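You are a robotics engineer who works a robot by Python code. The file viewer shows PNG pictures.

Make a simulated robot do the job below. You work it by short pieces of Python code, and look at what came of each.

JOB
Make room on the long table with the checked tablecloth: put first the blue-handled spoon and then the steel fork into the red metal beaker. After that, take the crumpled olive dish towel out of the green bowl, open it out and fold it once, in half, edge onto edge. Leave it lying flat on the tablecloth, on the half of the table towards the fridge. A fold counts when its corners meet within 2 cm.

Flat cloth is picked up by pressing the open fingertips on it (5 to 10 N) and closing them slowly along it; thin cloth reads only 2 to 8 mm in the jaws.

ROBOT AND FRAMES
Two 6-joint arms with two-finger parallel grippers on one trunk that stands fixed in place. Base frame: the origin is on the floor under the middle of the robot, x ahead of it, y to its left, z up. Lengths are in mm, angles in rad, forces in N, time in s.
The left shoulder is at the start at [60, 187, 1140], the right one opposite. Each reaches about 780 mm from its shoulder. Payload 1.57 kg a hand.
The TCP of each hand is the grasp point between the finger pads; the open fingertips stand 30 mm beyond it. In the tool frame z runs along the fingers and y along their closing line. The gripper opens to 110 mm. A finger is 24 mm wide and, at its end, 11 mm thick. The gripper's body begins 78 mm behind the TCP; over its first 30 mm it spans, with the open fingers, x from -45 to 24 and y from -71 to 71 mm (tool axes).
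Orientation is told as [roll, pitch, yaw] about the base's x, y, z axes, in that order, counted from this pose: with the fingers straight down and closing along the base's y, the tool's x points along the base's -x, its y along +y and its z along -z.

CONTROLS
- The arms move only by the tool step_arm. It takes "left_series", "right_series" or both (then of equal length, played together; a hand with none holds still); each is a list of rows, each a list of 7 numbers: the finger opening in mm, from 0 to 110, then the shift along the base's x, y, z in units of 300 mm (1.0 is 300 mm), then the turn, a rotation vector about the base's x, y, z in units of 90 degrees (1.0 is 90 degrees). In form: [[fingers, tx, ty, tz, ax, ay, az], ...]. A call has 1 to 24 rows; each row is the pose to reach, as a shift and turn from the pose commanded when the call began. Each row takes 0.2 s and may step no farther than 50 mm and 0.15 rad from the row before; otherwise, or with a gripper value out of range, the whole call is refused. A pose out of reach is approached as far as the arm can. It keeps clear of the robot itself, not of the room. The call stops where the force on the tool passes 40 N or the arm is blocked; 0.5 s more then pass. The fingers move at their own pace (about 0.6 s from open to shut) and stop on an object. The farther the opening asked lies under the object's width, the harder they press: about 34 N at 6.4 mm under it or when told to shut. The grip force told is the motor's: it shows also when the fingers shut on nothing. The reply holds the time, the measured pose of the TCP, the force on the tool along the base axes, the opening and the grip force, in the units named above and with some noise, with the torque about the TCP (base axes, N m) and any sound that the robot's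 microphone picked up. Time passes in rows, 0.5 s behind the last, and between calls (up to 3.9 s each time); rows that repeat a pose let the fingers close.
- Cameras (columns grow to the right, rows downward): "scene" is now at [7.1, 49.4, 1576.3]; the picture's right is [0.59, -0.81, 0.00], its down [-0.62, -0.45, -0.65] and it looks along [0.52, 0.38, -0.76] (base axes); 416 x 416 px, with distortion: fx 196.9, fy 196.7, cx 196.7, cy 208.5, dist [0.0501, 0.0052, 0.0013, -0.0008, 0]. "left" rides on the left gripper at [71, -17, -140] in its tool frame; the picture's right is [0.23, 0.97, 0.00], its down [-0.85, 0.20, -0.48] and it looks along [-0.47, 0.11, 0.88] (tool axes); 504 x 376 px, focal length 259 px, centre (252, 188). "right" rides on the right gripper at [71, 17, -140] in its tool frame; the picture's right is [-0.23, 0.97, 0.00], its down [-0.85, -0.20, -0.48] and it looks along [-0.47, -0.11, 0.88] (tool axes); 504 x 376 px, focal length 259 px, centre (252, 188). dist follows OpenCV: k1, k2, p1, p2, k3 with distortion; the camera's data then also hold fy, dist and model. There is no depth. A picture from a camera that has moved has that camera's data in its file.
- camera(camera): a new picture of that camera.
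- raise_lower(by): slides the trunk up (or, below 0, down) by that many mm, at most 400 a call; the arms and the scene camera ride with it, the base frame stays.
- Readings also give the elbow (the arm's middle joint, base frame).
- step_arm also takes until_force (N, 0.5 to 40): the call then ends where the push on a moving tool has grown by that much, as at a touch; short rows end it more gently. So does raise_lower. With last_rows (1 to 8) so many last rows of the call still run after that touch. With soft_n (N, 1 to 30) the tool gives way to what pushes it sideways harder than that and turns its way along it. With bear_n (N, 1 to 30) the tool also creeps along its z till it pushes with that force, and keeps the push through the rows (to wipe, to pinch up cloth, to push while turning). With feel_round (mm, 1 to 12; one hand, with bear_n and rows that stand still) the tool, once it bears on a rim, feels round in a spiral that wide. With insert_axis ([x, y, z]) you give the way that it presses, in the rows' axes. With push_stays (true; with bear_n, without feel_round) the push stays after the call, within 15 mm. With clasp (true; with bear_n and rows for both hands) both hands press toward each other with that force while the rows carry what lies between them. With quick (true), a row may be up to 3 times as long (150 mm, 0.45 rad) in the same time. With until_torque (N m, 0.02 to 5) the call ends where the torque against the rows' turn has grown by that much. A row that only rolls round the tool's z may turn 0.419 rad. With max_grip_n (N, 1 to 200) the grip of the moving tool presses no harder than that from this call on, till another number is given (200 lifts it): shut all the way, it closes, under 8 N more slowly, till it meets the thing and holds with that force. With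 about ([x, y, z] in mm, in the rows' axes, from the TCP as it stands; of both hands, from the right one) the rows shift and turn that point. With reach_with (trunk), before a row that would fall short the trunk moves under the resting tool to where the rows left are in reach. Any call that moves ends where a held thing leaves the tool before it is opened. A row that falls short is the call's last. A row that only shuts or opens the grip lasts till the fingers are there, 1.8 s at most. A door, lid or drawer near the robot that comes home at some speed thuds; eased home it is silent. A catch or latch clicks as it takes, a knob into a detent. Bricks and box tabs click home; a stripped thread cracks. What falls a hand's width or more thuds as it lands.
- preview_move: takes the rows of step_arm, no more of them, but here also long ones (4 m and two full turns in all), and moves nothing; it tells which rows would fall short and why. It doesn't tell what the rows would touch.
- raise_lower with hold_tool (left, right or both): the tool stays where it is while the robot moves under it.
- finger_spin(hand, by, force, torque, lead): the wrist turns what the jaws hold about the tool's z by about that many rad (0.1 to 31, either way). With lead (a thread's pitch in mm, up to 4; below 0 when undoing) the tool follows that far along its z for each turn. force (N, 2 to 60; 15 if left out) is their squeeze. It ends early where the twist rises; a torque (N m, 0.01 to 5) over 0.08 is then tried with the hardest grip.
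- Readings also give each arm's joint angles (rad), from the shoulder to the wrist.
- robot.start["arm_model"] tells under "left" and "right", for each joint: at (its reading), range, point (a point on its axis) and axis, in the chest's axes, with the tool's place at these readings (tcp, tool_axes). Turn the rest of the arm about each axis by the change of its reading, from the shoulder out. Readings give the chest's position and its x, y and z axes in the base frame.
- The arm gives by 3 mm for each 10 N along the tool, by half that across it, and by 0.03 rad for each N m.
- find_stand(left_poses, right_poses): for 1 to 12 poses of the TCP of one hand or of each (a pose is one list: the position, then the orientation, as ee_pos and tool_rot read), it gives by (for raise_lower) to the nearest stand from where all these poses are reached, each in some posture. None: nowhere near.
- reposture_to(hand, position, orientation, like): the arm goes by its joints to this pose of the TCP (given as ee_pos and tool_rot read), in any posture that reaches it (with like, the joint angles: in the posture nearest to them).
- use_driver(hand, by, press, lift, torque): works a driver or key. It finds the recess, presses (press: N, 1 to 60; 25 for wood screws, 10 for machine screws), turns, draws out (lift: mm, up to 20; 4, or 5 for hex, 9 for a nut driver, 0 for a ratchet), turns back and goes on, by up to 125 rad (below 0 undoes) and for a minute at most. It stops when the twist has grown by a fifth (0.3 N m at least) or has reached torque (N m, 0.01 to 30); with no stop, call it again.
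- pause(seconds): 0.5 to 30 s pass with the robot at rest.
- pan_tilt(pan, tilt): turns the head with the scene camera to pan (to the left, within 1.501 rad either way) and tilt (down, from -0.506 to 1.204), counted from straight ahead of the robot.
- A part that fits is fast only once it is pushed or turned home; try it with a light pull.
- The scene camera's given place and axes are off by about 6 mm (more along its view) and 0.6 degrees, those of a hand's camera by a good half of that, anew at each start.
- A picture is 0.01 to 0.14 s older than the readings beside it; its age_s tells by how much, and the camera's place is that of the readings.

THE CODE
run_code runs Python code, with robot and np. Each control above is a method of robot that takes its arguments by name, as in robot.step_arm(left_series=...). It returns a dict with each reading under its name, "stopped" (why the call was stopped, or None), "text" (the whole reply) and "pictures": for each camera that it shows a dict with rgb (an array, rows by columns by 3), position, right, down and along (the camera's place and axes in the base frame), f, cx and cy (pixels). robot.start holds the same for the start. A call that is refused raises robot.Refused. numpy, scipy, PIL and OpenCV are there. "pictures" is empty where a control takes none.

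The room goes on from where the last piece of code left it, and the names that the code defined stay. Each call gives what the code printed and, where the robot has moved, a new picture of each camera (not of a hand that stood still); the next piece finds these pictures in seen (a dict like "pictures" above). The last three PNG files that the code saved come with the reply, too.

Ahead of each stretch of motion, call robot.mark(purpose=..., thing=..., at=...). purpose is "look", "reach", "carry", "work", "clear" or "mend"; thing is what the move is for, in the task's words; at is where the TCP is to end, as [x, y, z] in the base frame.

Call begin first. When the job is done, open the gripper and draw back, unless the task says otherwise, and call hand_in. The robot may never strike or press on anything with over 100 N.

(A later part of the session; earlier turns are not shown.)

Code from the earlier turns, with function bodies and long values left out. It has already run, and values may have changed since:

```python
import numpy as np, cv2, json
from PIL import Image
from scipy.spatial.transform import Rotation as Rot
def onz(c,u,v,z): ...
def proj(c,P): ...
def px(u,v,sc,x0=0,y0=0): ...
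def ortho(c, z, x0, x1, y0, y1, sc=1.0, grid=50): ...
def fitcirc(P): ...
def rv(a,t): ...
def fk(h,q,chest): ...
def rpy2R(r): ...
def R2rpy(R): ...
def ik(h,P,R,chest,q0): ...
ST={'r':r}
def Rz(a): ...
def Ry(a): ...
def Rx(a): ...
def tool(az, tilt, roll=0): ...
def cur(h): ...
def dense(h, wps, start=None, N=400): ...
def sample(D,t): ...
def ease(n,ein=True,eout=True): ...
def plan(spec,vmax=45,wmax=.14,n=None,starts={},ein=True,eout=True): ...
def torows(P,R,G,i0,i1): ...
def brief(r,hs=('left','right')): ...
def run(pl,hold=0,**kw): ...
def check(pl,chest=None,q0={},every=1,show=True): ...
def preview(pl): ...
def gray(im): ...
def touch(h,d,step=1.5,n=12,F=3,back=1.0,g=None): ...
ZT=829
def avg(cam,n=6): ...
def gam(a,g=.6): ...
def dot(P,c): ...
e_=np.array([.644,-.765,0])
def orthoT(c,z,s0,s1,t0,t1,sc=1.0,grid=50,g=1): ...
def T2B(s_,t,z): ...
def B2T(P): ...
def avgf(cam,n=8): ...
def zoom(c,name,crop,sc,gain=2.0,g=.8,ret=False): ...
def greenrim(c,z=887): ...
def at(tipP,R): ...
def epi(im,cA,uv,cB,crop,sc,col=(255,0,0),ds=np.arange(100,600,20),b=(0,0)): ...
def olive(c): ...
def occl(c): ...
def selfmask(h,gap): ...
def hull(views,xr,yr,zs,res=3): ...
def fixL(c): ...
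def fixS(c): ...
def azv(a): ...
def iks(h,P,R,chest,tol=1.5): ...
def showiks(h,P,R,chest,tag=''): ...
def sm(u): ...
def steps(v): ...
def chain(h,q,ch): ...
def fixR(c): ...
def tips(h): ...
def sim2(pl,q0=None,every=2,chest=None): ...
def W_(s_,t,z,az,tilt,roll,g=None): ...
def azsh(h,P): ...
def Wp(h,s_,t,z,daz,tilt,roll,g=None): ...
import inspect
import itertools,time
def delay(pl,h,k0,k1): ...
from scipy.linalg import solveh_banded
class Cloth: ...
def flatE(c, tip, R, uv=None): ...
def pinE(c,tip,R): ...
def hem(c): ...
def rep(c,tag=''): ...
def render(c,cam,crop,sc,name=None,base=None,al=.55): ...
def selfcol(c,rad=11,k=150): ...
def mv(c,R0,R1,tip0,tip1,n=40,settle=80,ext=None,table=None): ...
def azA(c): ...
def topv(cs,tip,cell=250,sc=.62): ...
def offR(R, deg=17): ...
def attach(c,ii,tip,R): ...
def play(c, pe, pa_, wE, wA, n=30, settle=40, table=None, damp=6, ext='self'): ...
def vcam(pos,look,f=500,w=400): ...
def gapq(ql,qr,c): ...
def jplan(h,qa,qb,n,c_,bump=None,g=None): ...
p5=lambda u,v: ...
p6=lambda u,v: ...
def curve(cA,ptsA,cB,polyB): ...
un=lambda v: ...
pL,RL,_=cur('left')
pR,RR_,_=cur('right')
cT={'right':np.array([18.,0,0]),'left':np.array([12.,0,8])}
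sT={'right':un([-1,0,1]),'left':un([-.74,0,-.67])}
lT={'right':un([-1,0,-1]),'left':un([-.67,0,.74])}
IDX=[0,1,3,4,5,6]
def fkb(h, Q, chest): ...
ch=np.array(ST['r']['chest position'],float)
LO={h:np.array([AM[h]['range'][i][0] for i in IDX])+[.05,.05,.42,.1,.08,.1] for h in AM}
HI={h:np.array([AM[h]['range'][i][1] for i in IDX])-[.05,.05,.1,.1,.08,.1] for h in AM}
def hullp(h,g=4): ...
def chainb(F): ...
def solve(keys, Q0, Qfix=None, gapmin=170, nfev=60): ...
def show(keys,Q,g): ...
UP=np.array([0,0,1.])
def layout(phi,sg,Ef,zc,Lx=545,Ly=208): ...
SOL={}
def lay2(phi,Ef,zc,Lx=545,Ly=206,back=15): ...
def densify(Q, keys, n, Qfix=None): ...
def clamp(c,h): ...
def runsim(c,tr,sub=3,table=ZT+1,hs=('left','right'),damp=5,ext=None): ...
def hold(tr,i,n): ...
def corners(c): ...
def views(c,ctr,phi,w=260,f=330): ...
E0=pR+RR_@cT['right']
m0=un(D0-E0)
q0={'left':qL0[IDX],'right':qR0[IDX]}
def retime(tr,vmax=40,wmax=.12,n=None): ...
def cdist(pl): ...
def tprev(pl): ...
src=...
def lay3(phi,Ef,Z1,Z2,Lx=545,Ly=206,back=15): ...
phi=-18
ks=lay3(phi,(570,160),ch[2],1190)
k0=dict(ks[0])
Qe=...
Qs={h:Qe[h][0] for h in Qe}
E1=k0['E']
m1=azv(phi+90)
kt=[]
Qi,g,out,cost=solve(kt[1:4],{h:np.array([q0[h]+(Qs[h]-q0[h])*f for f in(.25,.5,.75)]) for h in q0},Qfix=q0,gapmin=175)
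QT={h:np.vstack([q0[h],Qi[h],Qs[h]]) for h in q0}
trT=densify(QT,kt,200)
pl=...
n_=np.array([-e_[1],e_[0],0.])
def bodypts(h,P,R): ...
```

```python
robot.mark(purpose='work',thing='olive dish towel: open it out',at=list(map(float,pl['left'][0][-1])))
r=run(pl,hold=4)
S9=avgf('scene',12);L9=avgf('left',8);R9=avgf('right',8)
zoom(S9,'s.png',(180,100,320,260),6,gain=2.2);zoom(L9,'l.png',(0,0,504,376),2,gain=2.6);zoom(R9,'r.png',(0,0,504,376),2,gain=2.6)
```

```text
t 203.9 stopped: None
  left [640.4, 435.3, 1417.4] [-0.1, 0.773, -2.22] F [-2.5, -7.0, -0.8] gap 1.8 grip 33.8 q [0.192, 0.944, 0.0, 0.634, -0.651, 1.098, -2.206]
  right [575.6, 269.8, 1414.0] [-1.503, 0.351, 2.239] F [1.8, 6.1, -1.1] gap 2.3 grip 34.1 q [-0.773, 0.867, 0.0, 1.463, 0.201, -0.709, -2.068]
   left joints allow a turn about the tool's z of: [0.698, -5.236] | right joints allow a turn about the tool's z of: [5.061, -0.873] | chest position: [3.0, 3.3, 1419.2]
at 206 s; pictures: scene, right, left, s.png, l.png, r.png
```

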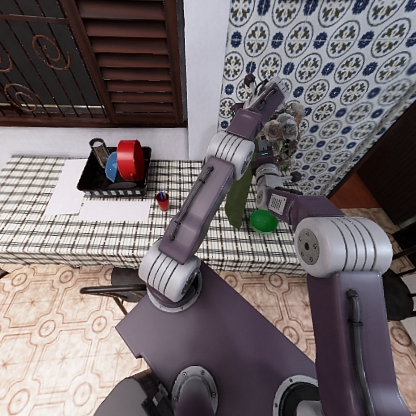

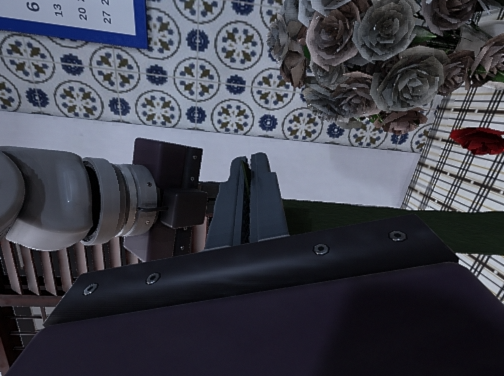

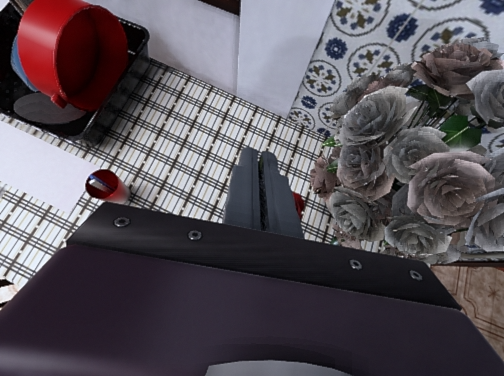

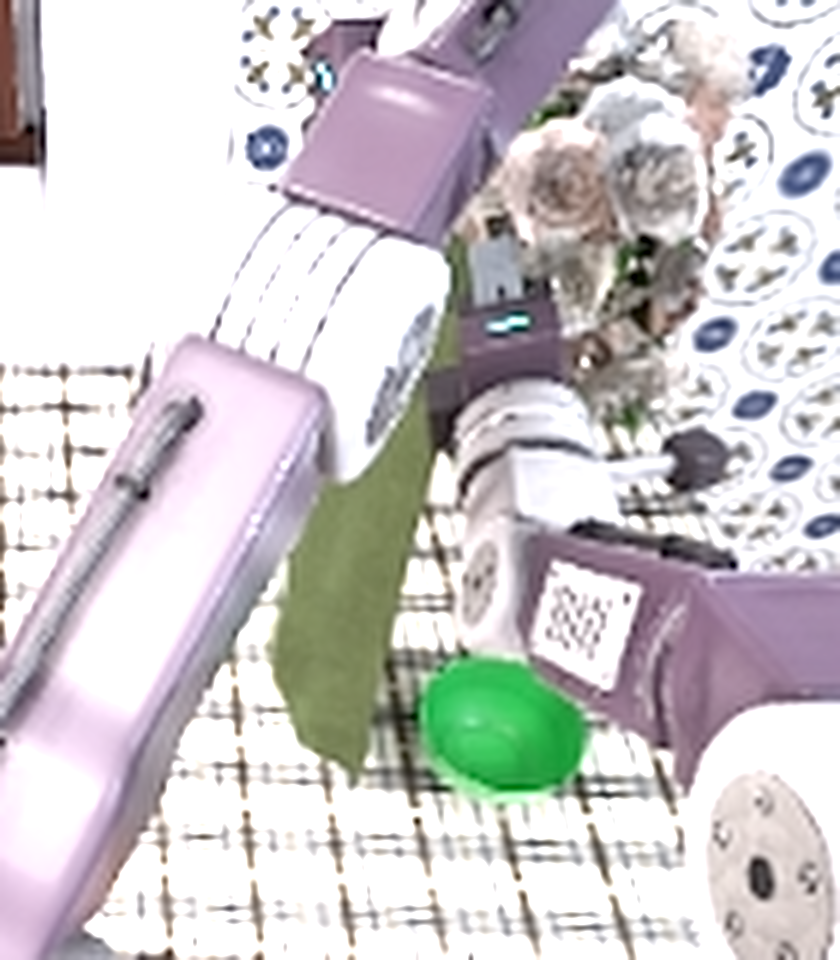

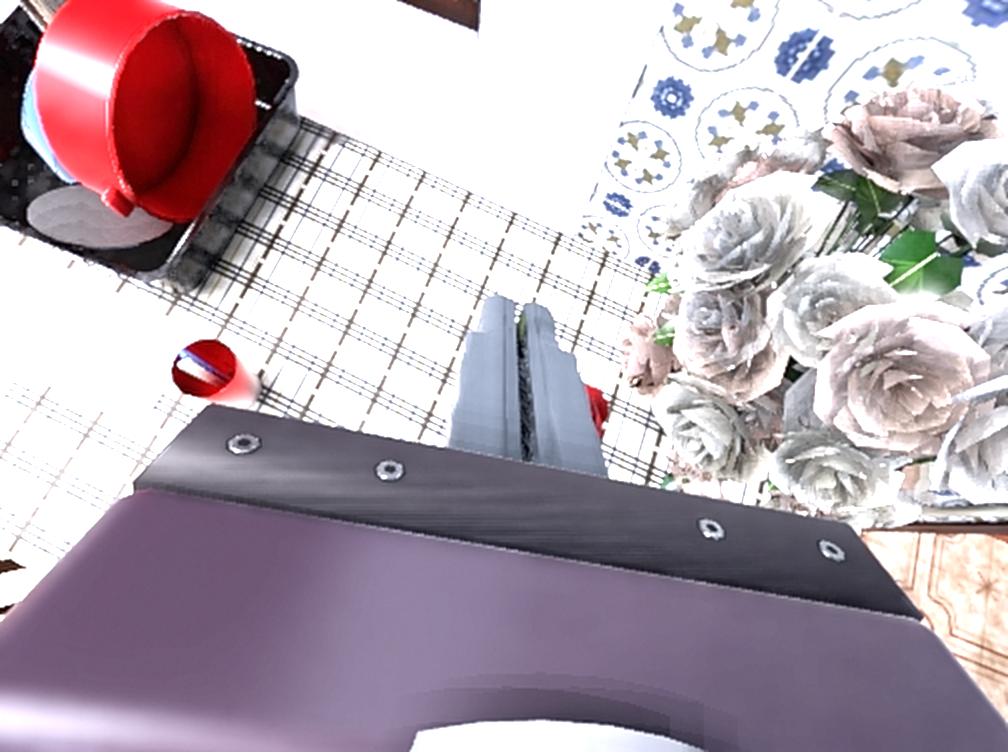

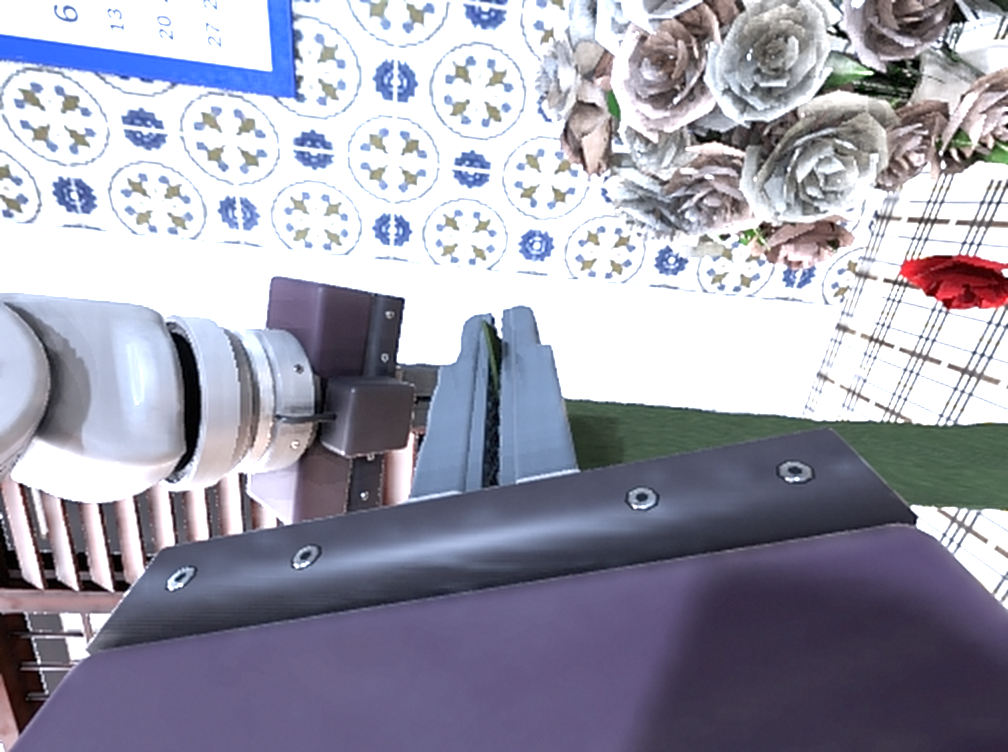

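```python
S9=avgf('scene',30);Sf=fixS(S9);pL,RL,_=cur('left');pR,RR_,_=cur('right')
Ec=pR+RR_@cT['right'];Dc=pL+RL@cT['left'];print(B2T(Ec).round(),B2T(Dc).round(),np.linalg.norm(Ec-Dc))
crop=np.array((215,150,270,240));im=zoom(S9,'',crop,12,gain=2.8,g=1.1,ret=True).copy()
for P in (Ec,Dc):
    for L_ in range(300,600,30):
        u=(proj(Sf,P-[0,0,L_])[0]-crop[:2]+.5)*12;cv2.circle(im,tuple(u.astype(int)),3,(255,0,0),-1);cv2.putText(im,str(L_),tuple(u.astype(int)+[5,0]),0,.5,(255,0,0),1)
Image.fromarray(im).save('s.png')
zoom(R9,'r.png',(270,170,504,280),5,gain=4.5)
for uv in[(353,778),(298,738),(272,655)]:
    print(uv,[B2T(onz(Sf,*px(*uv,6,180,100),z)).round().tolist() for z in(840,860,880,900,930)])
```

```text
[ 571.  161. 1420.] [ 466.  331. 1420.] 200.43045578103425
(353, 778) [[567.0, 155.0, 840.0], [563.0, 144.0, 860.0], [559.0, 132.0, 880.0], [554.0, 121.0, 900.0], [548.0, 104.0, 930.0]]
(298, 738) [[516.0, 197.0, 840.0], [513.0, 185.0, 860.0], [510.0, 173.0, 880.0], [506.0, 161.0, 900.0], [501.0, 142.0, 930.0]]
(272, 655) [[494.0, 297.0, 840.0], [491.0, 283.0, 860.0], [488.0, 268.0, 880.0], [486.0, 254.0, 900.0], [481.0, 233.0, 930.0]]
at 206 s; pictures: s.png, r.png
```

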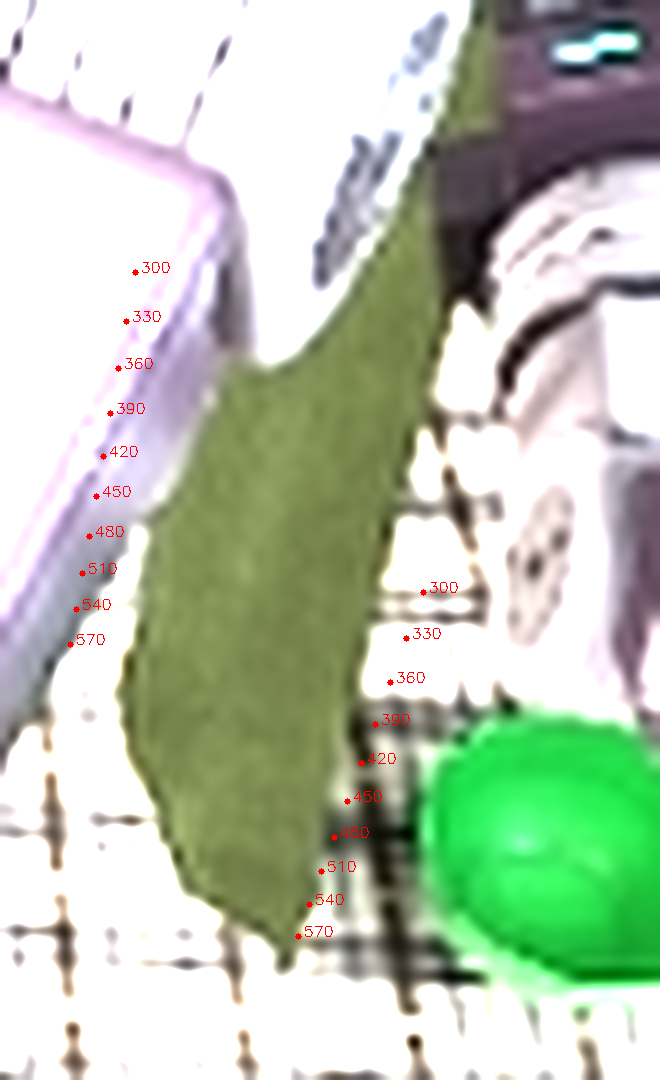

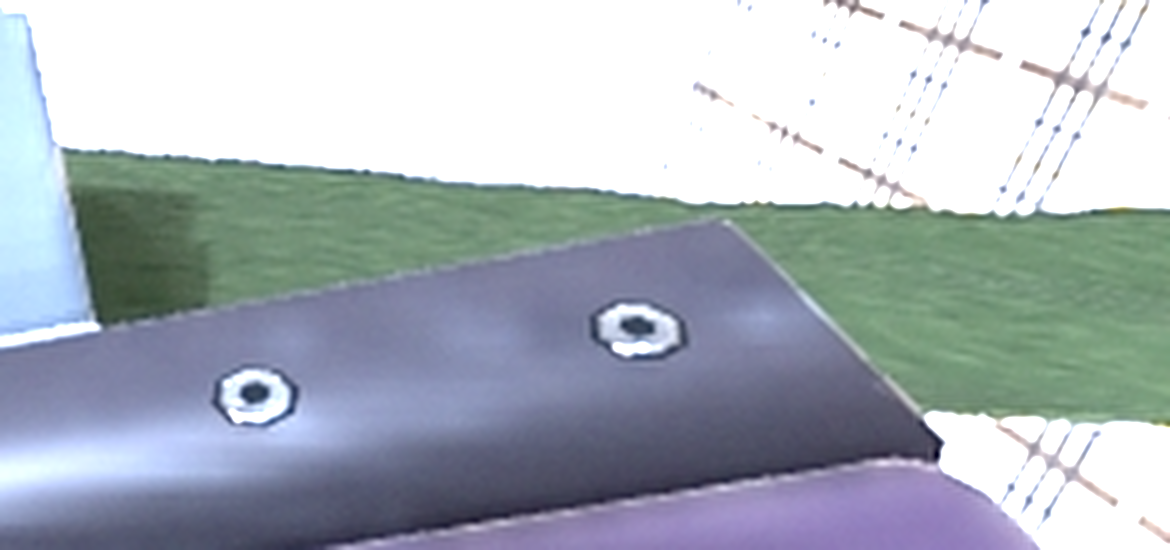

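```python
def step2(s,pins,dt=.02,damp=3.,its=3,table=None,ext=None):
    m=s.w/9810/dt**2;x0=s.x;y=x0+dt*s.v/(1+damp*dt);x=y.copy();a,b=s.E.T;N=s.N
    if table is not None: x[:,2]=np.maximum(x[:,2],table)
    for it in range(its):
        d=x[a]-x[b];l=np.linalg.norm(d,axis=1);n=d/l[:,None];f=(s.k*(l-s.l0))[:,None]*n
        g=m[:,None]*(x-y)+s.Q@x;g[:,2]+=s.w;D=np.repeat(m[:,None],3,1)
        for c in range(3): g[:,c]+=np.bincount(a,f[:,c],N)-np.bincount(b,f[:,c],N)
        for ii,P in pins: g[ii]+=1e6*(x[ii]-P);D[ii]+=1e6
        if table is not None:
            c=(x[:,2]<=table+.05)&(g[:,2]>0);fn=np.where(c,np.minimum(g[:,2],15*s.w),0);g[c,2]=0;D[c,2]+=1e7
            u=x[:,:2]-x0[:,:2];kf=s.mu*fn/np.maximum(np.linalg.norm(u,axis=1),.02);g[:,:2]+=kf[:,None]*u;D[:,:2]+=kf[:,None]
        if ext is not None: ext(x,g,D)
        nn=n[:,:,None]*n[:,None,:];H=s.k*(nn+np.maximum(np.abs(1-s.l0/l),0)[:,None,None]*(np.eye(3)-nn))
        ab=s.ab0+np.bincount(s.ix,np.stack([H,H,-H])[s.mk],s.ab0.size).reshape(s.ab0.shape);ab[0]+=D.ravel()
        dx=-solveh_banded(ab,g.ravel(),lower=True,check_finite=False).reshape(-1,3)
        x=x+dx*min(1,15/np.abs(dx).max())
        if table is not None: x[:,2]=np.maximum(x[:,2],table)
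    s.v=(x-x0)/dt;s.x=x
Cloth.step=step2
LY=195
def keysP(phi,Ef,path,zc):
    d=azv(phi);m=azv(phi+90);Ef=T2B(*Ef,ZT);ex=lambda e:-d*np.cos(np.radians(e))+UP*np.sin(np.radians(e));ks=[]
    for (a,z,el,er,w),zc_ in zip(path,zc):
        E=Ef-a*d+z*UP;ks.append(dict(n='%d/%d'%(a,z),E=E,D=E+LY*m,zc=zc_,lL=ex(el),lR=ex(er),wp=2,ws=w,wl=w))
    return ks
phi=-22;d=azv(phi);m=azv(phi+90);Ef=(574,168)
path=[(5,545,-70,-30,22),(60,500,-70,-30,22),(160,398,-65,-30,22),(255,290,-60,-30,18),(255,290,-60,-30,18),(205,235,-55,-25,20),(120,145,-60,-10,22),(55,75,-75,10,30),(28,38,-80,15,45)]
ks=keysP(phi,Ef,path,[ch[2]]*4+[1195]*5);ks[-1]['D']=ks[-1]['D']+[0,0,10]-5*d
q0={h:np.array(ST['r'][h+'_joint angles'])[IDX] for h in('left','right')}
Q,g,out,cost=solve(ks,{'left':np.tile([.3,.9,1.3,-.8,.9,-2.],(9,1)),'right':np.tile([-.9,.9,1.5,0,-.7,-1.8],(9,1))},Qfix=q0,gapmin=165,same=[(3,4)]);show(ks,Q,g)
def fullsim(ks,Q,models=((15,0),(20,1),(26,0),(26,1)),Lx=540,mu=.6):
    tr=densify(Q,ks,20*(len(ks)-1)+1);rows_=[];N=len(tr['left'][0])
    for Lb,dg in models:
        c=Cloth(Lx=Lx,Ly=198,nx=22,ny=9,Lb=Lb,diag=dg,k=1e5);c.mu=mu;c.x=ks[0]['E']+np.outer(c.uv[:,1],m)*195/198-np.outer(c.uv[:,0],UP)-np.outer(np.minimum(c.uv[:,0],30),d)
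        runsim(c,hold(tr,0,40),table=None,damp=10);ctr=ks[3]['E']+100*m+130*d+[0,0,-120];tb=ZT+1+4*(c.uv[:,0]<235);ims=[]
        for i0,i1 in((0,41),(40,81),(80,121),(120,N)):
            runsim(c,{h:(v[0][i0:i1],v[1][i0:i1]) for h,v in tr.items()},table=tb,sub=3);ims+=views(c,ctr,phi,f=480)[:1]
        runsim(c,hold(tr,N-1,10),table=tb);c0={k:v.copy() for k,v in corners(c).items()}
        runsim(c,40,hs=(),table=tb);ims+=views(c,ctr-[0,0,130],phi,f=600);k=corners(c);B=np.c_[d,m]
        print(Lb,dg,'E-A',((k['E']-k['A'])@B).round(),'D-C',((k['D']-k['C'])@B).round(),'unroll E',((k['E']-c0['E'])@B).round(),'D',((k['D']-c0['D'])@B).round(),'A',((k['A']-T2B(*Ef,0))@B).round(),'C',((k['C']-T2B(*Ef,0))@B).round(),'top %.0f tmin %.0f'%(c.x[:,2].max()-ZT,min(B2T(p)[1] for p in c.x)))
        rows_.append(np.hstack(ims))
    Image.fromarray(np.vstack(rows_)).save('s.png')
t0=time.time();fullsim(ks,Q);print(time.time()-t0)
```

```text
5/545 | az  58 ti 45 s 15 l 17 e 0  0.19  0.99  0.72 -0.69  0.96 -2.15 | az  32 ti 90 s 16 l 18 e 0 -0.81  1.05  1.37  0.33 -0.88 -2.15 g165
60/500 | az  66 ti 42 s 11 l 12 e 0  0.23  0.89  1.08 -0.79  0.84 -1.99 | az  37 ti 84 s 22 l 26 e 0 -0.89  1.03  1.51  0.32 -0.88 -2.09 g164
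160/398 | az  74 ti 39 s 11 l 11 e 0  0.36  0.87  1.53 -1.11  0.59 -1.68 | az  51 ti 73 s 36 l 43 e 1 -0.99  1.13  1.61  0.13 -0.88 -1.87 g164
255/290 | az  86 ti 39 s 11 l  9 e 0  0.48  1.08  1.67 -1.58  0.57 -1.26 | az  69 ti 67 s 53 l 60 e 0 -1.04  1.37  1.47 -0.20 -0.88 -1.64 g173
255/290 | az  86 ti 39 s 11 l  9 e 0  0.48  0.52  1.68 -0.90  0.76 -2.11 | az  70 ti 68 s 53 l 60 e 1 -1.03  0.71  1.78 -0.34 -0.55 -1.48 g163
205/235 | az  81 ti 39 s 14 l 13 e 0  0.41  0.69  1.62 -0.99  0.69 -1.97 | az  59 ti 75 s 41 l 46 e 0 -1.01  0.94  1.76 -0.02 -0.88 -1.73 g164
120/145 | az  72 ti 37 s 15 l 15 e 0  0.32  1.01  1.33 -0.98  0.63 -1.84 | az  42 ti 74 s 24 l 27 e 1 -0.97  1.26  1.45  0.29 -0.88 -1.73 g164
55/75 | az  73 ti 42 s  6 l  5 e 0  0.20  1.42  0.79 -0.97  0.79 -1.66 | az  26 ti 79 s  4 l  4 e 0 -0.97  1.67  0.85  0.68 -0.85 -1.82 g165
28/38 | az  66 ti 40 s  9 l  7 e 1  0.21  1.55  0.59 -0.85  0.76 -1.71 | az  29 ti 65 s 10 l 13 e 2 -0.87  1.66  0.75  0.77 -0.50 -1.84 g164
15 0 E-A [ 67. -34.] D-C [-28. 149.] unroll E [-3. -1.] D [9. 2.] A [-98.  33.] C [ 4. 47.] top 58 tmin 75
20 1 E-A [48. 52.] D-C [ 9. 53.] unroll E [40.  0.] D [26.  2.] A [-36. -52.] C [-15. 145.] top 31 tmin 19
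26 0 E-A [55. 57.] D-C [11. 57.] unroll E [46.  3.] D [26.  4.] A [-37. -54.] C [-19. 143.] top 29 tmin 14
26 1 E-A [43. 54.] D-C [ 4. 53.] unroll E [45.  2.] D [26.  3.] A [-26. -52.] C [-12. 145.] top 29 tmin 17
15.460231304168701
at 206 s; pictures: s.png
```

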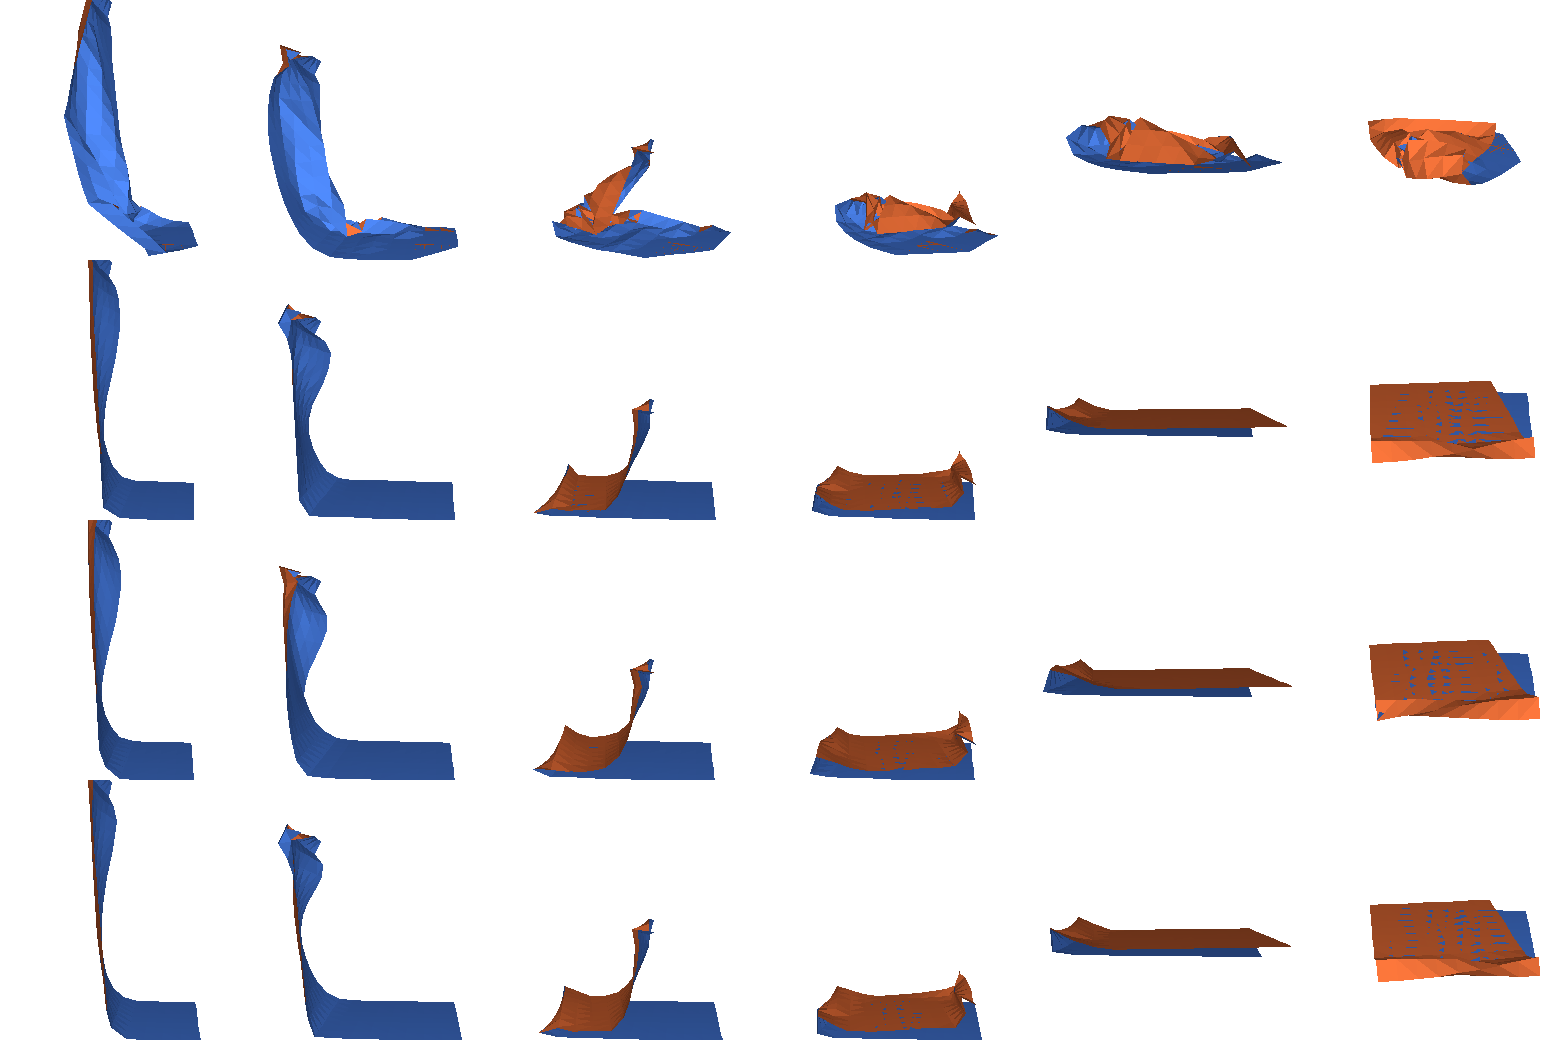

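```python
path=[(4,565,-70,-30,22),(22,534,-70,-30,22),(62,496,-70,-30,22),(115,443,-68,-30,22)]
ks=keysP(phi,Ef,path,[ch[2]]*4)
for k_,dz in zip(ks,(3,5,6,6)): k_['E']=k_['E']-[0,0,dz/2];k_['D']=k_['D']+[0,0,dz/2]
LO['right'][4]=-.85
Q,g,out,cost=solve(ks,{h:np.tile(q0[h],(4,1)) for h in q0},Qfix=q0,gapmin=165);show(ks,Q,g)
def curkey():
    pL,RL,_=cur('left');pR,RR_,_=cur('right')
    return dict(n='now',E=pR+RR_@cT['right'],D=pL+RL@cT['left'],zc=ST['r']['chest position'][2],lL=RL@lT['left'],lR=RR_@lT['right'],wp=1,ws=1,wl=1)
def mkpl(ks,Q,**kw):
    q0={h:np.array(ST['r'][h+'_joint angles'])[IDX] for h in('left','right')}
    tr=densify({h:np.vstack([q0[h],Q[h]]) for h in Q},[curkey()]+ks,40*len(ks)+1)
    for h,kk in(('left','D'),('right','E')):   # take out the model's small offset in orientation
        P,R,Qd=tr[h];dR=cur(h)[1]@R[0].T;T=P+R@cT[h];R=dR@R;tr[h]=(T-R@cT[h],R,Qd)
    return retime(tr,**kw)
pl=mkpl(ks,Q,vmax=20,wmax=.08);print(len(pl['left'][0]),cdist(pl).round());txt=tprev(pl);print(txt)
if 'every' in txt:
    robot.mark(purpose='carry',thing='olive dish towel: lay its first half on the tablecloth',at=list(map(float,pl['right'][0][-1])))
    r=run(pl,hold=1)
    S10=avgf('scene',12);R10=avgf('right',8)
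    zoom(S10,'s.png',(180,130,300,260),7,gain=2.2);zoom(R10,'r.png',(0,0,504,376),2,gain=2.6)
```

```text
4/565 | az  58 ti 45 s 15 l 17 e 0  0.19  0.99  0.66 -0.65  1.01 -2.21 | az  33 ti 90 s 17 l 19 e 0 -0.80  1.00  1.39  0.30 -0.85 -2.14 g165
22/534 | az  61 ti 43 s 13 l 15 e 0  0.21  0.96  0.81 -0.68  0.95 -2.15 | az  34 ti 87 s 20 l 22 e 0 -0.84  1.03  1.42  0.34 -0.85 -2.12 g165
62/496 | az  65 ti 41 s 12 l 12 e 0  0.24  0.88  1.09 -0.76  0.84 -2.02 | az  37 ti 82 s 24 l 28 e 0 -0.89  1.03  1.51  0.33 -0.85 -2.07 g164
115/443 | az  65 ti 37 s 15 l 13 e 0  0.33  0.82  1.39 -0.83  0.63 -1.95 | az  42 ti 76 s 30 l 35 e 0 -0.97  1.07  1.57  0.31 -0.85 -2.00 g164
13 [200. 199. 197. 194. 195. 195. 195. 195. 195. 195. 195. 195. 195.]
every row is in reach
t 208.5 stopped: None
  left [547.6, 470.9, 1271.4] [-0.176, 0.626, -2.29] F [-3.1, -4.2, -0.8] gap 1.8 grip 34.2 q [0.333, 0.81, 0.0, 1.407, -0.852, 0.627, -1.932]
  right [474.8, 315.6, 1263.4] [-1.32, 0.266, 2.364] F [2.5, 3.6, 0.9] gap 2.3 grip 33.7 q [-0.97, 1.07, 0.0, 1.571, 0.318, -0.85, -2.0]
   left joints allow a turn about the tool's z of: [1.047, -4.887] | right joints allow a turn about the tool's z of: [4.887, -0.873] | chest position: [2.8, 1.6, 1418.7]
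at 210 s; pictures: scene, right, left, s.png, r.png
```

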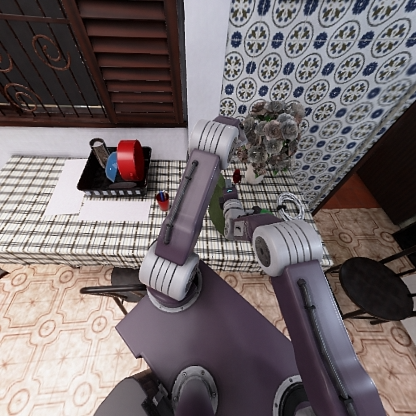

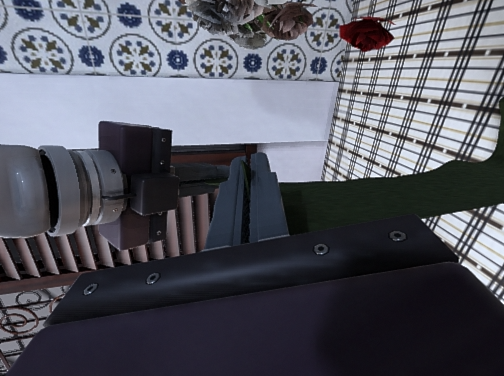

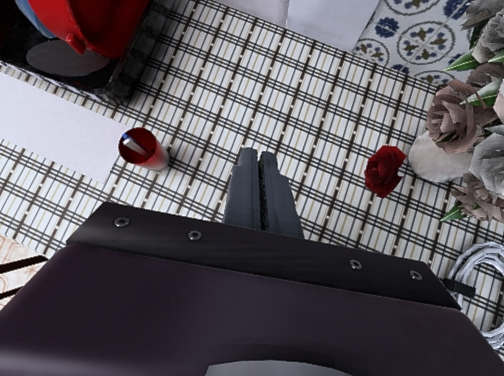

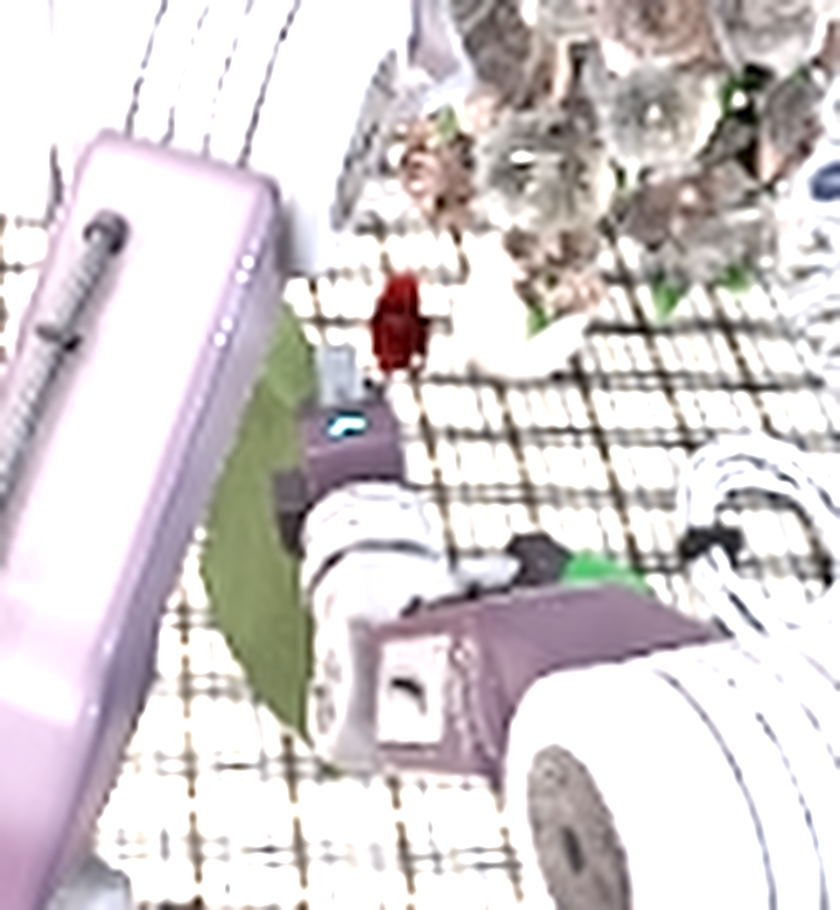

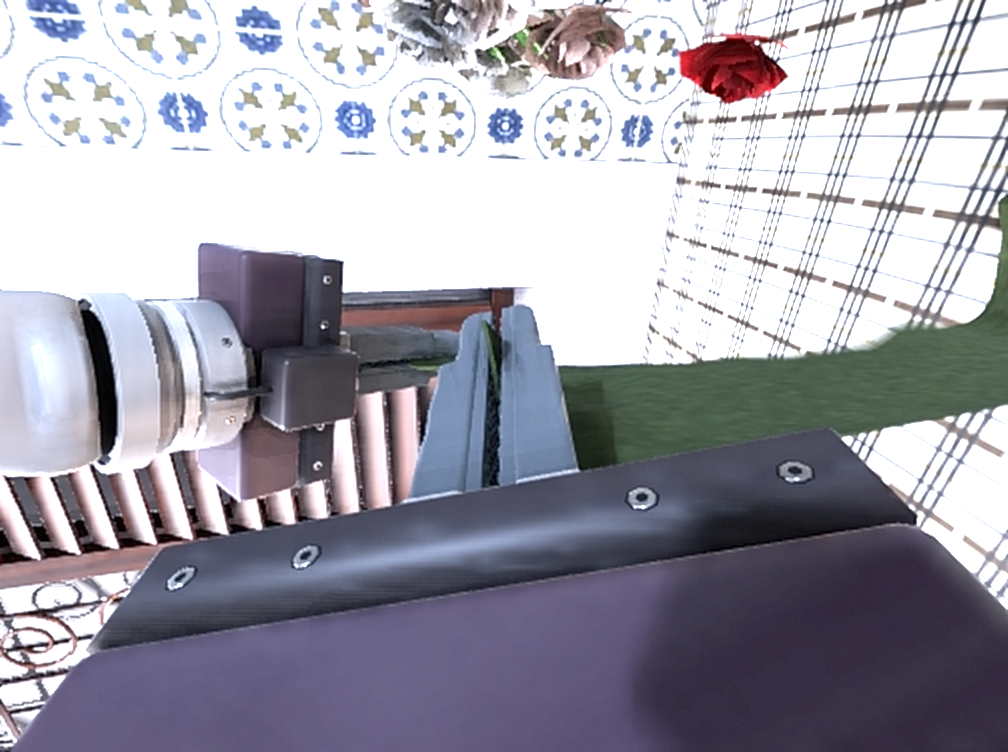

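```python
Rf=fixR(R10);Sf=fixS(S10)
def exits(pL,RL,pR,RR_): return np.linalg.norm(pL+RL@(cT['left']+34*sT['left'])-pR-RR_@(cT['right']+42*sT['right']))
pL,RL,_=cur('left');pR,RR_,_=cur('right')
print('now',exits(pL,RL,pR,RR_),'before',exits(np.array([640.4,435.3,1417.4]),rpy2R([-0.1,0.773,-2.22]),np.array([575.6,269.8,1414.0]),rpy2R([-1.503,0.351,2.239])),'at grasp',exits(np.array([477.2,271.2,1294.2]),rpy2R([-0.193,-0.51,-1.271]),np.array([525.1,203.1,1443.4]),rpy2R([-0.639,0.252,3.024])))
for uv in[(1003,200),(997,290),(975,320),(900,332),(870,350),(1005,410)]: print(uv,B2T(onz(Rf,uv[0]/2,uv[1]/2,ZT)).round())
for uv in[(203,570),(215,630),(250,690),(300,735)]: print(uv,[B2T(onz(Sf,*px(*uv,7,180,130),z)).round().tolist() for z in(835,870)])
zoom(R10,'r.png',(400,70,504,240),6,gain=3.5)
def camof(h,P,R):
    sg=-1 if h=='left' else 1
    return dict(position=P+R@[71,17*sg,-140],right=R@[-.23*sg,.97,0],down=R@[-.85,-.2*sg,-.48],along=R@[-.47,-.11*sg,.88],f=259,fy=259,cx=252,cy=188)
path=[(255,290,-60,-30,18),(255,290,-60,-30,18),(205,235,-55,-25,20),(120,165,-60,-10,22),(65,95,-75,10,30),(35,38,-80,15,45)]
ks=keysP(phi,Ef,path,[ch[2]]+[1195]*5);Q,g,out,cost=solve(ks,{'left':np.tile([.3,.9,1.3,-.8,.9,-2.],(6,1)),'right':np.tile([-.9,.9,1.5,0,-.7,-1.8],(6,1))},gapmin=165,same=[(0,1)]);show(ks,Q,g)
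for k,ky in enumerate(ks):
    s_=ky['n']
    for h in('left','right'):
        p,R,_=fkb(h,Q[h][k][None],np.array([ch[0],ch[1],ky['zc']]));c=camof(h,p[0],R[0]);s_+='  '+h+str([proj(c,T2B(*X,ZT))[0].round().astype(int).tolist() for X in((565,140),(472,312))])
    print(s_)
```

```text
now 124.12907735393877 before 128.39338293946358 at grasp 120.98950054268565
(1003, 200) [472. 286. 829.]
(997, 290) [410. 259. 829.]
(975, 320) [383. 262. 829.]
(900, 332) [349. 314. 829.]
(870, 350) [320. 334. 829.]
(1005, 410) [329. 211. 829.]
(203, 570) [[392.0, 278.0, 835.0], [391.0, 254.0, 870.0]]
(215, 630) [[403.0, 215.0, 835.0], [401.0, 194.0, 870.0]]
(250, 690) [[433.0, 158.0, 835.0], [430.0, 138.0, 870.0]]
(300, 735) [[474.0, 118.0, 835.0], [469.0, 99.0, 870.0]]
255/290 | az  84 ti 40 s 10 l  9 e 0  0.48  1.07  1.70 -1.68  0.58 -1.16 | az  69 ti 66 s 53 l 62 e 0 -1.04  1.36  1.48 -0.21 -0.85 -1.57 g172
255/290 | az  84 ti 40 s 10 l  9 e 0  0.48  0.50  1.72 -0.95  0.73 -2.05 | az  70 ti 66 s 53 l 62 e 1 -1.03  0.71  1.77 -0.37 -0.52 -1.39 g163
205/235 | az  81 ti 39 s 14 l 13 e 0  0.41  0.69  1.62 -0.99  0.69 -1.98 | az  59 ti 74 s 41 l 47 e 0 -1.01  0.93  1.76 -0.02 -0.85 -1.70 g164
120/165 | az  70 ti 37 s 16 l 16 e 0  0.33  0.95  1.38 -0.96  0.60 -1.87 | az  43 ti 74 s 25 l 28 e 0 -0.97  1.19  1.50  0.28 -0.85 -1.73 g164
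65/95 | az  67 ti 39 s  9 l  8 e 0  0.25  1.26  1.04 -0.99  0.64 -1.64 | az  28 ti 77 s  6 l  6 e 0 -0.97  1.53  1.03  0.66 -0.84 -1.79 g164
35/38 | az  64 ti 38 s  7 l  9 e 3  0.23  1.53  0.63 -0.83  0.70 -1.72 | az  28 ti 65 s 10 l 11 e 2 -0.89  1.65  0.75  0.82 -0.52 -1.91 g164
255/290  left[[466, 363], [448, 218]]  right[[844, -591], [401, -188]]
255/290  left[[466, 362], [448, 218]]  right[[871, -618], [406, -194]]
205/235  left[[454, 364], [426, 203]]  right[[708, -332], [386, -64]]
120/165  left[[374, 376], [347, 200]]  right[[468, -93], [322, 66]]
65/95  left[[298, 442], [295, 209]]  right[[365, 5], [311, 145]]
35/38  left[[245, 502], [264, 201]]  right[[288, 83], [268, 189]]
at 210 s; pictures: r.png
```

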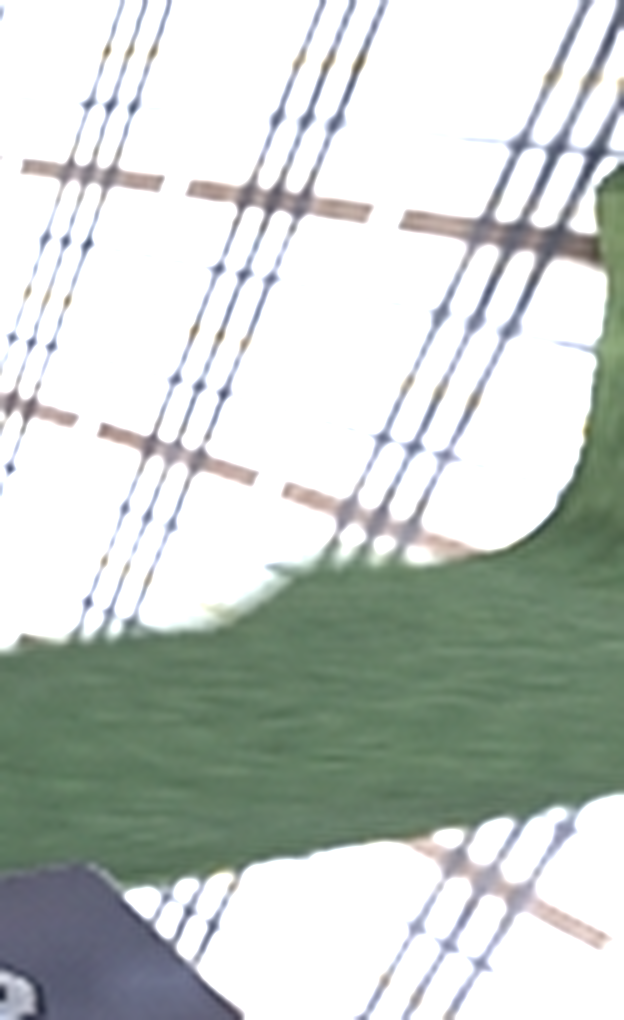

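```python
def stretch(pL,RL,pR,RR_,Ly=200):
    out=[]
    for (u1,v1) in((0,42),(42,0)):
        for (u2,v2) in((0,34),(34,0)):
            out.append(np.linalg.norm(pL+RL@(cT['left']+u2*lT['left']+v2*sT['left'])-pR-RR_@(cT['right']+u1*lT['right']+v1*sT['right']))-np.hypot(u1-u2,Ly-v1-v2))
    return np.array(out)
print(stretch(pL,RL,pR,RR_).round(1),stretch(np.array([640.4,435.3,1417.4]),rpy2R([-0.1,0.773,-2.22]),np.array([575.6,269.8,1414.0]),rpy2R([-1.503,0.351,2.239])).round(1),stretch(np.array([477.2,271.2,1294.2]),rpy2R([-0.193,-0.51,-1.271]),np.array([525.1,203.1,1443.4]),rpy2R([-0.639,0.252,3.024])).round(1))
```

```text
[ 0.1 -8.   5.   8.6] [ 4.4  2.5  8.2 16. ] [-3.  -7.2  0.9  2.6]
at 210 s; pictures: none, as the robot has not moved
```

```python
def mkpl(ks,Q,st=3,frac=1.,**kw):
    q0={h:np.array(ST['r'][h+'_joint angles'])[IDX] for h in('left','right')}
    tr=densify({h:np.vstack([q0[h],Q[h]]) for h in Q},[curkey()]+ks,40*len(ks)+1)
    for h in tr:
        P,R,Qd=tr[h];dR=cur(h)[1]@R[0].T;T=P+R@cT[h];R=dR@R;tr[h]=(T-R@cT[h],R,Qd)
    PL,RLs,_=tr['left'];PR,RRs,_=tr['right'];s0=stretch(PL[0],RLs[0],PR[0],RRs[0]).max()
    for i in range(len(PL)):
        tg=st+(s0-st)*max(0,1-i/30)
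        for _ in range(3):
            mm=un(PL[i]+RLs[i]@cT['left']-PR[i]-RRs[i]@cT['right']);ex=stretch(PL[i],RLs[i],PR[i],RRs[i]).max()-tg;PR[i]+=mm*ex*frac;PL[i]-=mm*ex*(1-frac)
    ST['tr']=tr;return retime(tr,**kw)
phi=-24;d=azv(phi);m=azv(phi+90);Ef=(559,198)
path=[(55,500,-70,-30,20),(2,547,-70,-30,20),(16,527,-70,-30,20),(55,487,-70,-30,22),(115,428,-68,-30,22),(185,358,-65,-30,20),(262,280,-60,-30,18),(262,280,-60,-30,18)]
ks=keysP(phi,Ef,path,[ch[2]]*7+[1195])
for k_ in ks: k_['E']=k_['E']-[0,0,4];k_['D']=k_['D']+[0,0,4]
ks[0]['E']=ks[0]['E']-14*m;ks[0]['D']=ks[0]['D']-14*m
q0={h:np.array(ST['r'][h+'_joint angles'])[IDX] for h in('left','right')}
Q,g,out,cost=solve(ks,{h:np.tile(q0[h],(8,1)) for h in q0},Qfix=q0,gapmin=165,same=[(6,7)]);show(ks,Q,g)
print([B2T(k_['E']).round().tolist() for k_ in ks])
pl=mkpl(ks[:2],{h:Q[h][:2] for h in Q},vmax=28,wmax=.1);print(len(pl['left'][0]),cdist(pl).round());print(tprev(pl));q=sim2(pl,every=3);KS,QS=ks,Q
```

```text
55/500 | az  59 ti 44 s 13 l 15 e 0  0.28  0.91  1.05 -0.77  0.74 -2.06 | az  36 ti 86 s 23 l 25 e 0 -0.90  1.12  1.34  0.37 -0.85 -2.13 g164
2/547 | az  51 ti 51 s 17 l 23 e 0  0.24  1.00  0.78 -0.76  0.76 -2.11 | az  29 ti 95 s 14 l 15 e 0 -0.86  1.24  1.02  0.49 -0.85 -2.29 g165
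16/527 | az  54 ti 49 s 15 l 20 e 0  0.25  1.00  0.82 -0.77  0.76 -2.10 | az  30 ti 92 s 16 l 17 e 0 -0.87  1.24  1.09  0.46 -0.85 -2.26 g165
55/487 | az  58 ti 44 s 13 l 16 e 0  0.30  0.95  1.02 -0.78  0.69 -2.06 | az  35 ti 87 s 22 l 24 e 0 -0.92  1.22  1.20  0.41 -0.85 -2.18 g164
115/428 | az  64 ti 42 s 12 l 13 e 0  0.37  0.93  1.28 -0.97  0.58 -1.88 | az  42 ti 81 s 30 l 33 e 1 -0.98  1.26  1.29  0.32 -0.85 -2.07 g164
185/358 | az  67 ti 38 s 15 l 13 e 0  0.49  0.96  1.50 -1.29  0.42 -1.62 | az  50 ti 76 s 38 l 41 e 1 -1.07  1.38  1.27  0.26 -0.85 -1.98 g164
262/280 | az  81 ti 40 s 12 l 10 e 0  0.56  1.14  1.54 -1.63  0.50 -1.34 | az  71 ti 74 s 57 l 58 e 1 -1.05  1.59  1.10 -0.24 -0.85 -1.76 g191
262/280 | az  81 ti 40 s 12 l 10 e 0  0.56  0.60  1.57 -0.88  0.67 -2.23 | az  71 ti 74 s 57 l 58 e 1 -1.04  0.90  1.59 -0.32 -0.68 -1.66 g163
[[516.0, 161.0, 1325.0], [557.0, 197.0, 1372.0], [545.0, 191.0, 1352.0], [510.0, 174.0, 1312.0], [456.0, 148.0, 1253.0], [393.0, 117.0, 1183.0], [323.0, 84.0, 1105.0], [323.0, 84.0, 1105.0]]
9 [192. 191. 189. 187. 186. 186. 187. 187. 188.]
every row is in reach
0 L [ 375.  286. 1247.] [ 0.33  0.82  1.41 -0.85  0.62 -1.93] 0 | R [ 454.  143. 1256.] [-0.97  1.08  1.56  0.32 -0.84 -2.  ] 0 | sep 164 gap 163
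3 L [ 405.  320. 1284.] [ 0.3   0.87  1.19 -0.78  0.71 -2.02] 0 | R [ 477.  178. 1292.] [-0.93  1.11  1.4   0.36 -0.82 -2.09] 0 | sep 159 gap 162
6 L [ 453.  368. 1338.] [ 0.26  0.96  0.89 -0.76  0.75 -2.1 ] 0 | R [ 524.  224. 1348.] [-0.88  1.21  1.1   0.46 -0.81 -2.25] 0 | sep 160 gap 155
8 L [ 470.  382. 1357.] [ 0.24  1.    0.77 -0.75  0.76 -2.12] 0 | R [ 544.  237. 1369.] [-0.86  1.27  0.96  0.51 -0.81 -2.32] 0 | sep 163 gap 149
at 210 s; pictures: scene
```

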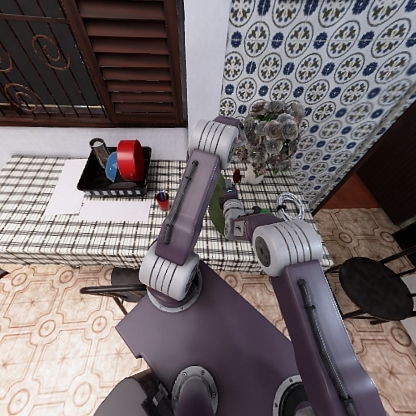

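```python
pl=mkpl(KS[:2],{h:QS[h][:2] for h in QS},frac=.5,vmax=26,wmax=.1);txt=tprev(pl);print(txt)
if 'every' in txt:
    robot.mark(purpose='mend',thing='olive dish towel: shift its end away from the table edge',at=list(map(float,pl['right'][0][-1])))
    r=run(pl)
    S11=avgf('scene',6)
    pl=mkpl(KS[2:5],{h:QS[h][2:5] for h in QS},frac=.5,vmax=20,wmax=.08);txt=tprev(pl);print(txt)
    if 'every' in txt:
        robot.mark(purpose='carry',thing='olive dish towel: lay its first half on the tablecloth',at=list(map(float,pl['right'][0][-1])))
        r=run(pl,hold=1)
    S12=avgf('scene',10);R12=avgf('right',8)
    zoom(S11,'s0.png',(180,130,300,260),5,gain=2.2);zoom(S12,'s.png',(180,130,300,260),7,gain=2.2);zoom(R12,'r.png',(350,50,504,240),5,gain=3.2)
```

```text
every row is in reach
t 212.3 stopped: None
  left [675.0, 458.1, 1378.6] [-0.039, 0.879, -2.296] F [0.0, -0.5, -0.3] gap 1.8 grip 33.8 q [0.241, 0.986, 0.0, 0.775, -0.749, 0.764, -2.128]
  right [597.7, 307.1, 1366.0] [-1.65, 0.354, 2.048] F [0.8, -0.1, -0.3] gap 2.0 grip 34.4 q [-0.859, 1.225, 0.0, 1.044, 0.485, -0.84, -2.292]
   left joints allow a turn about the tool's z of: [0.873, -5.061] | right joints allow a turn about the tool's z of: [5.236, -0.698] | chest position: [2.4, 1.8, 1419.6]
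every row is in reach
t 215.9 stopped: None
  left [571.1, 496.0, 1257.2] [-0.197, 0.698, -2.329] F [-0.2, -0.6, -0.9] gap 1.8 grip 34.2 q [0.354, 0.916, 0.0, 1.302, -0.977, 0.583, -1.861]
  right [490.8, 353.9, 1246.7] [-1.408, 0.31, 2.361] F [0.4, 0.2, -0.1] gap 2.1 grip 34.0 q [-0.983, 1.269, 0.0, 1.267, 0.326, -0.836, -2.072]
   left joints allow a turn about the tool's z of: [1.047, -4.887] | right joints allow a turn about the tool's z of: [5.061, -0.873] | chest position: [1.9, 2.1, 1419.6]
at 217 s; pictures: scene, right, left, s0.png, s.png, r.png
```

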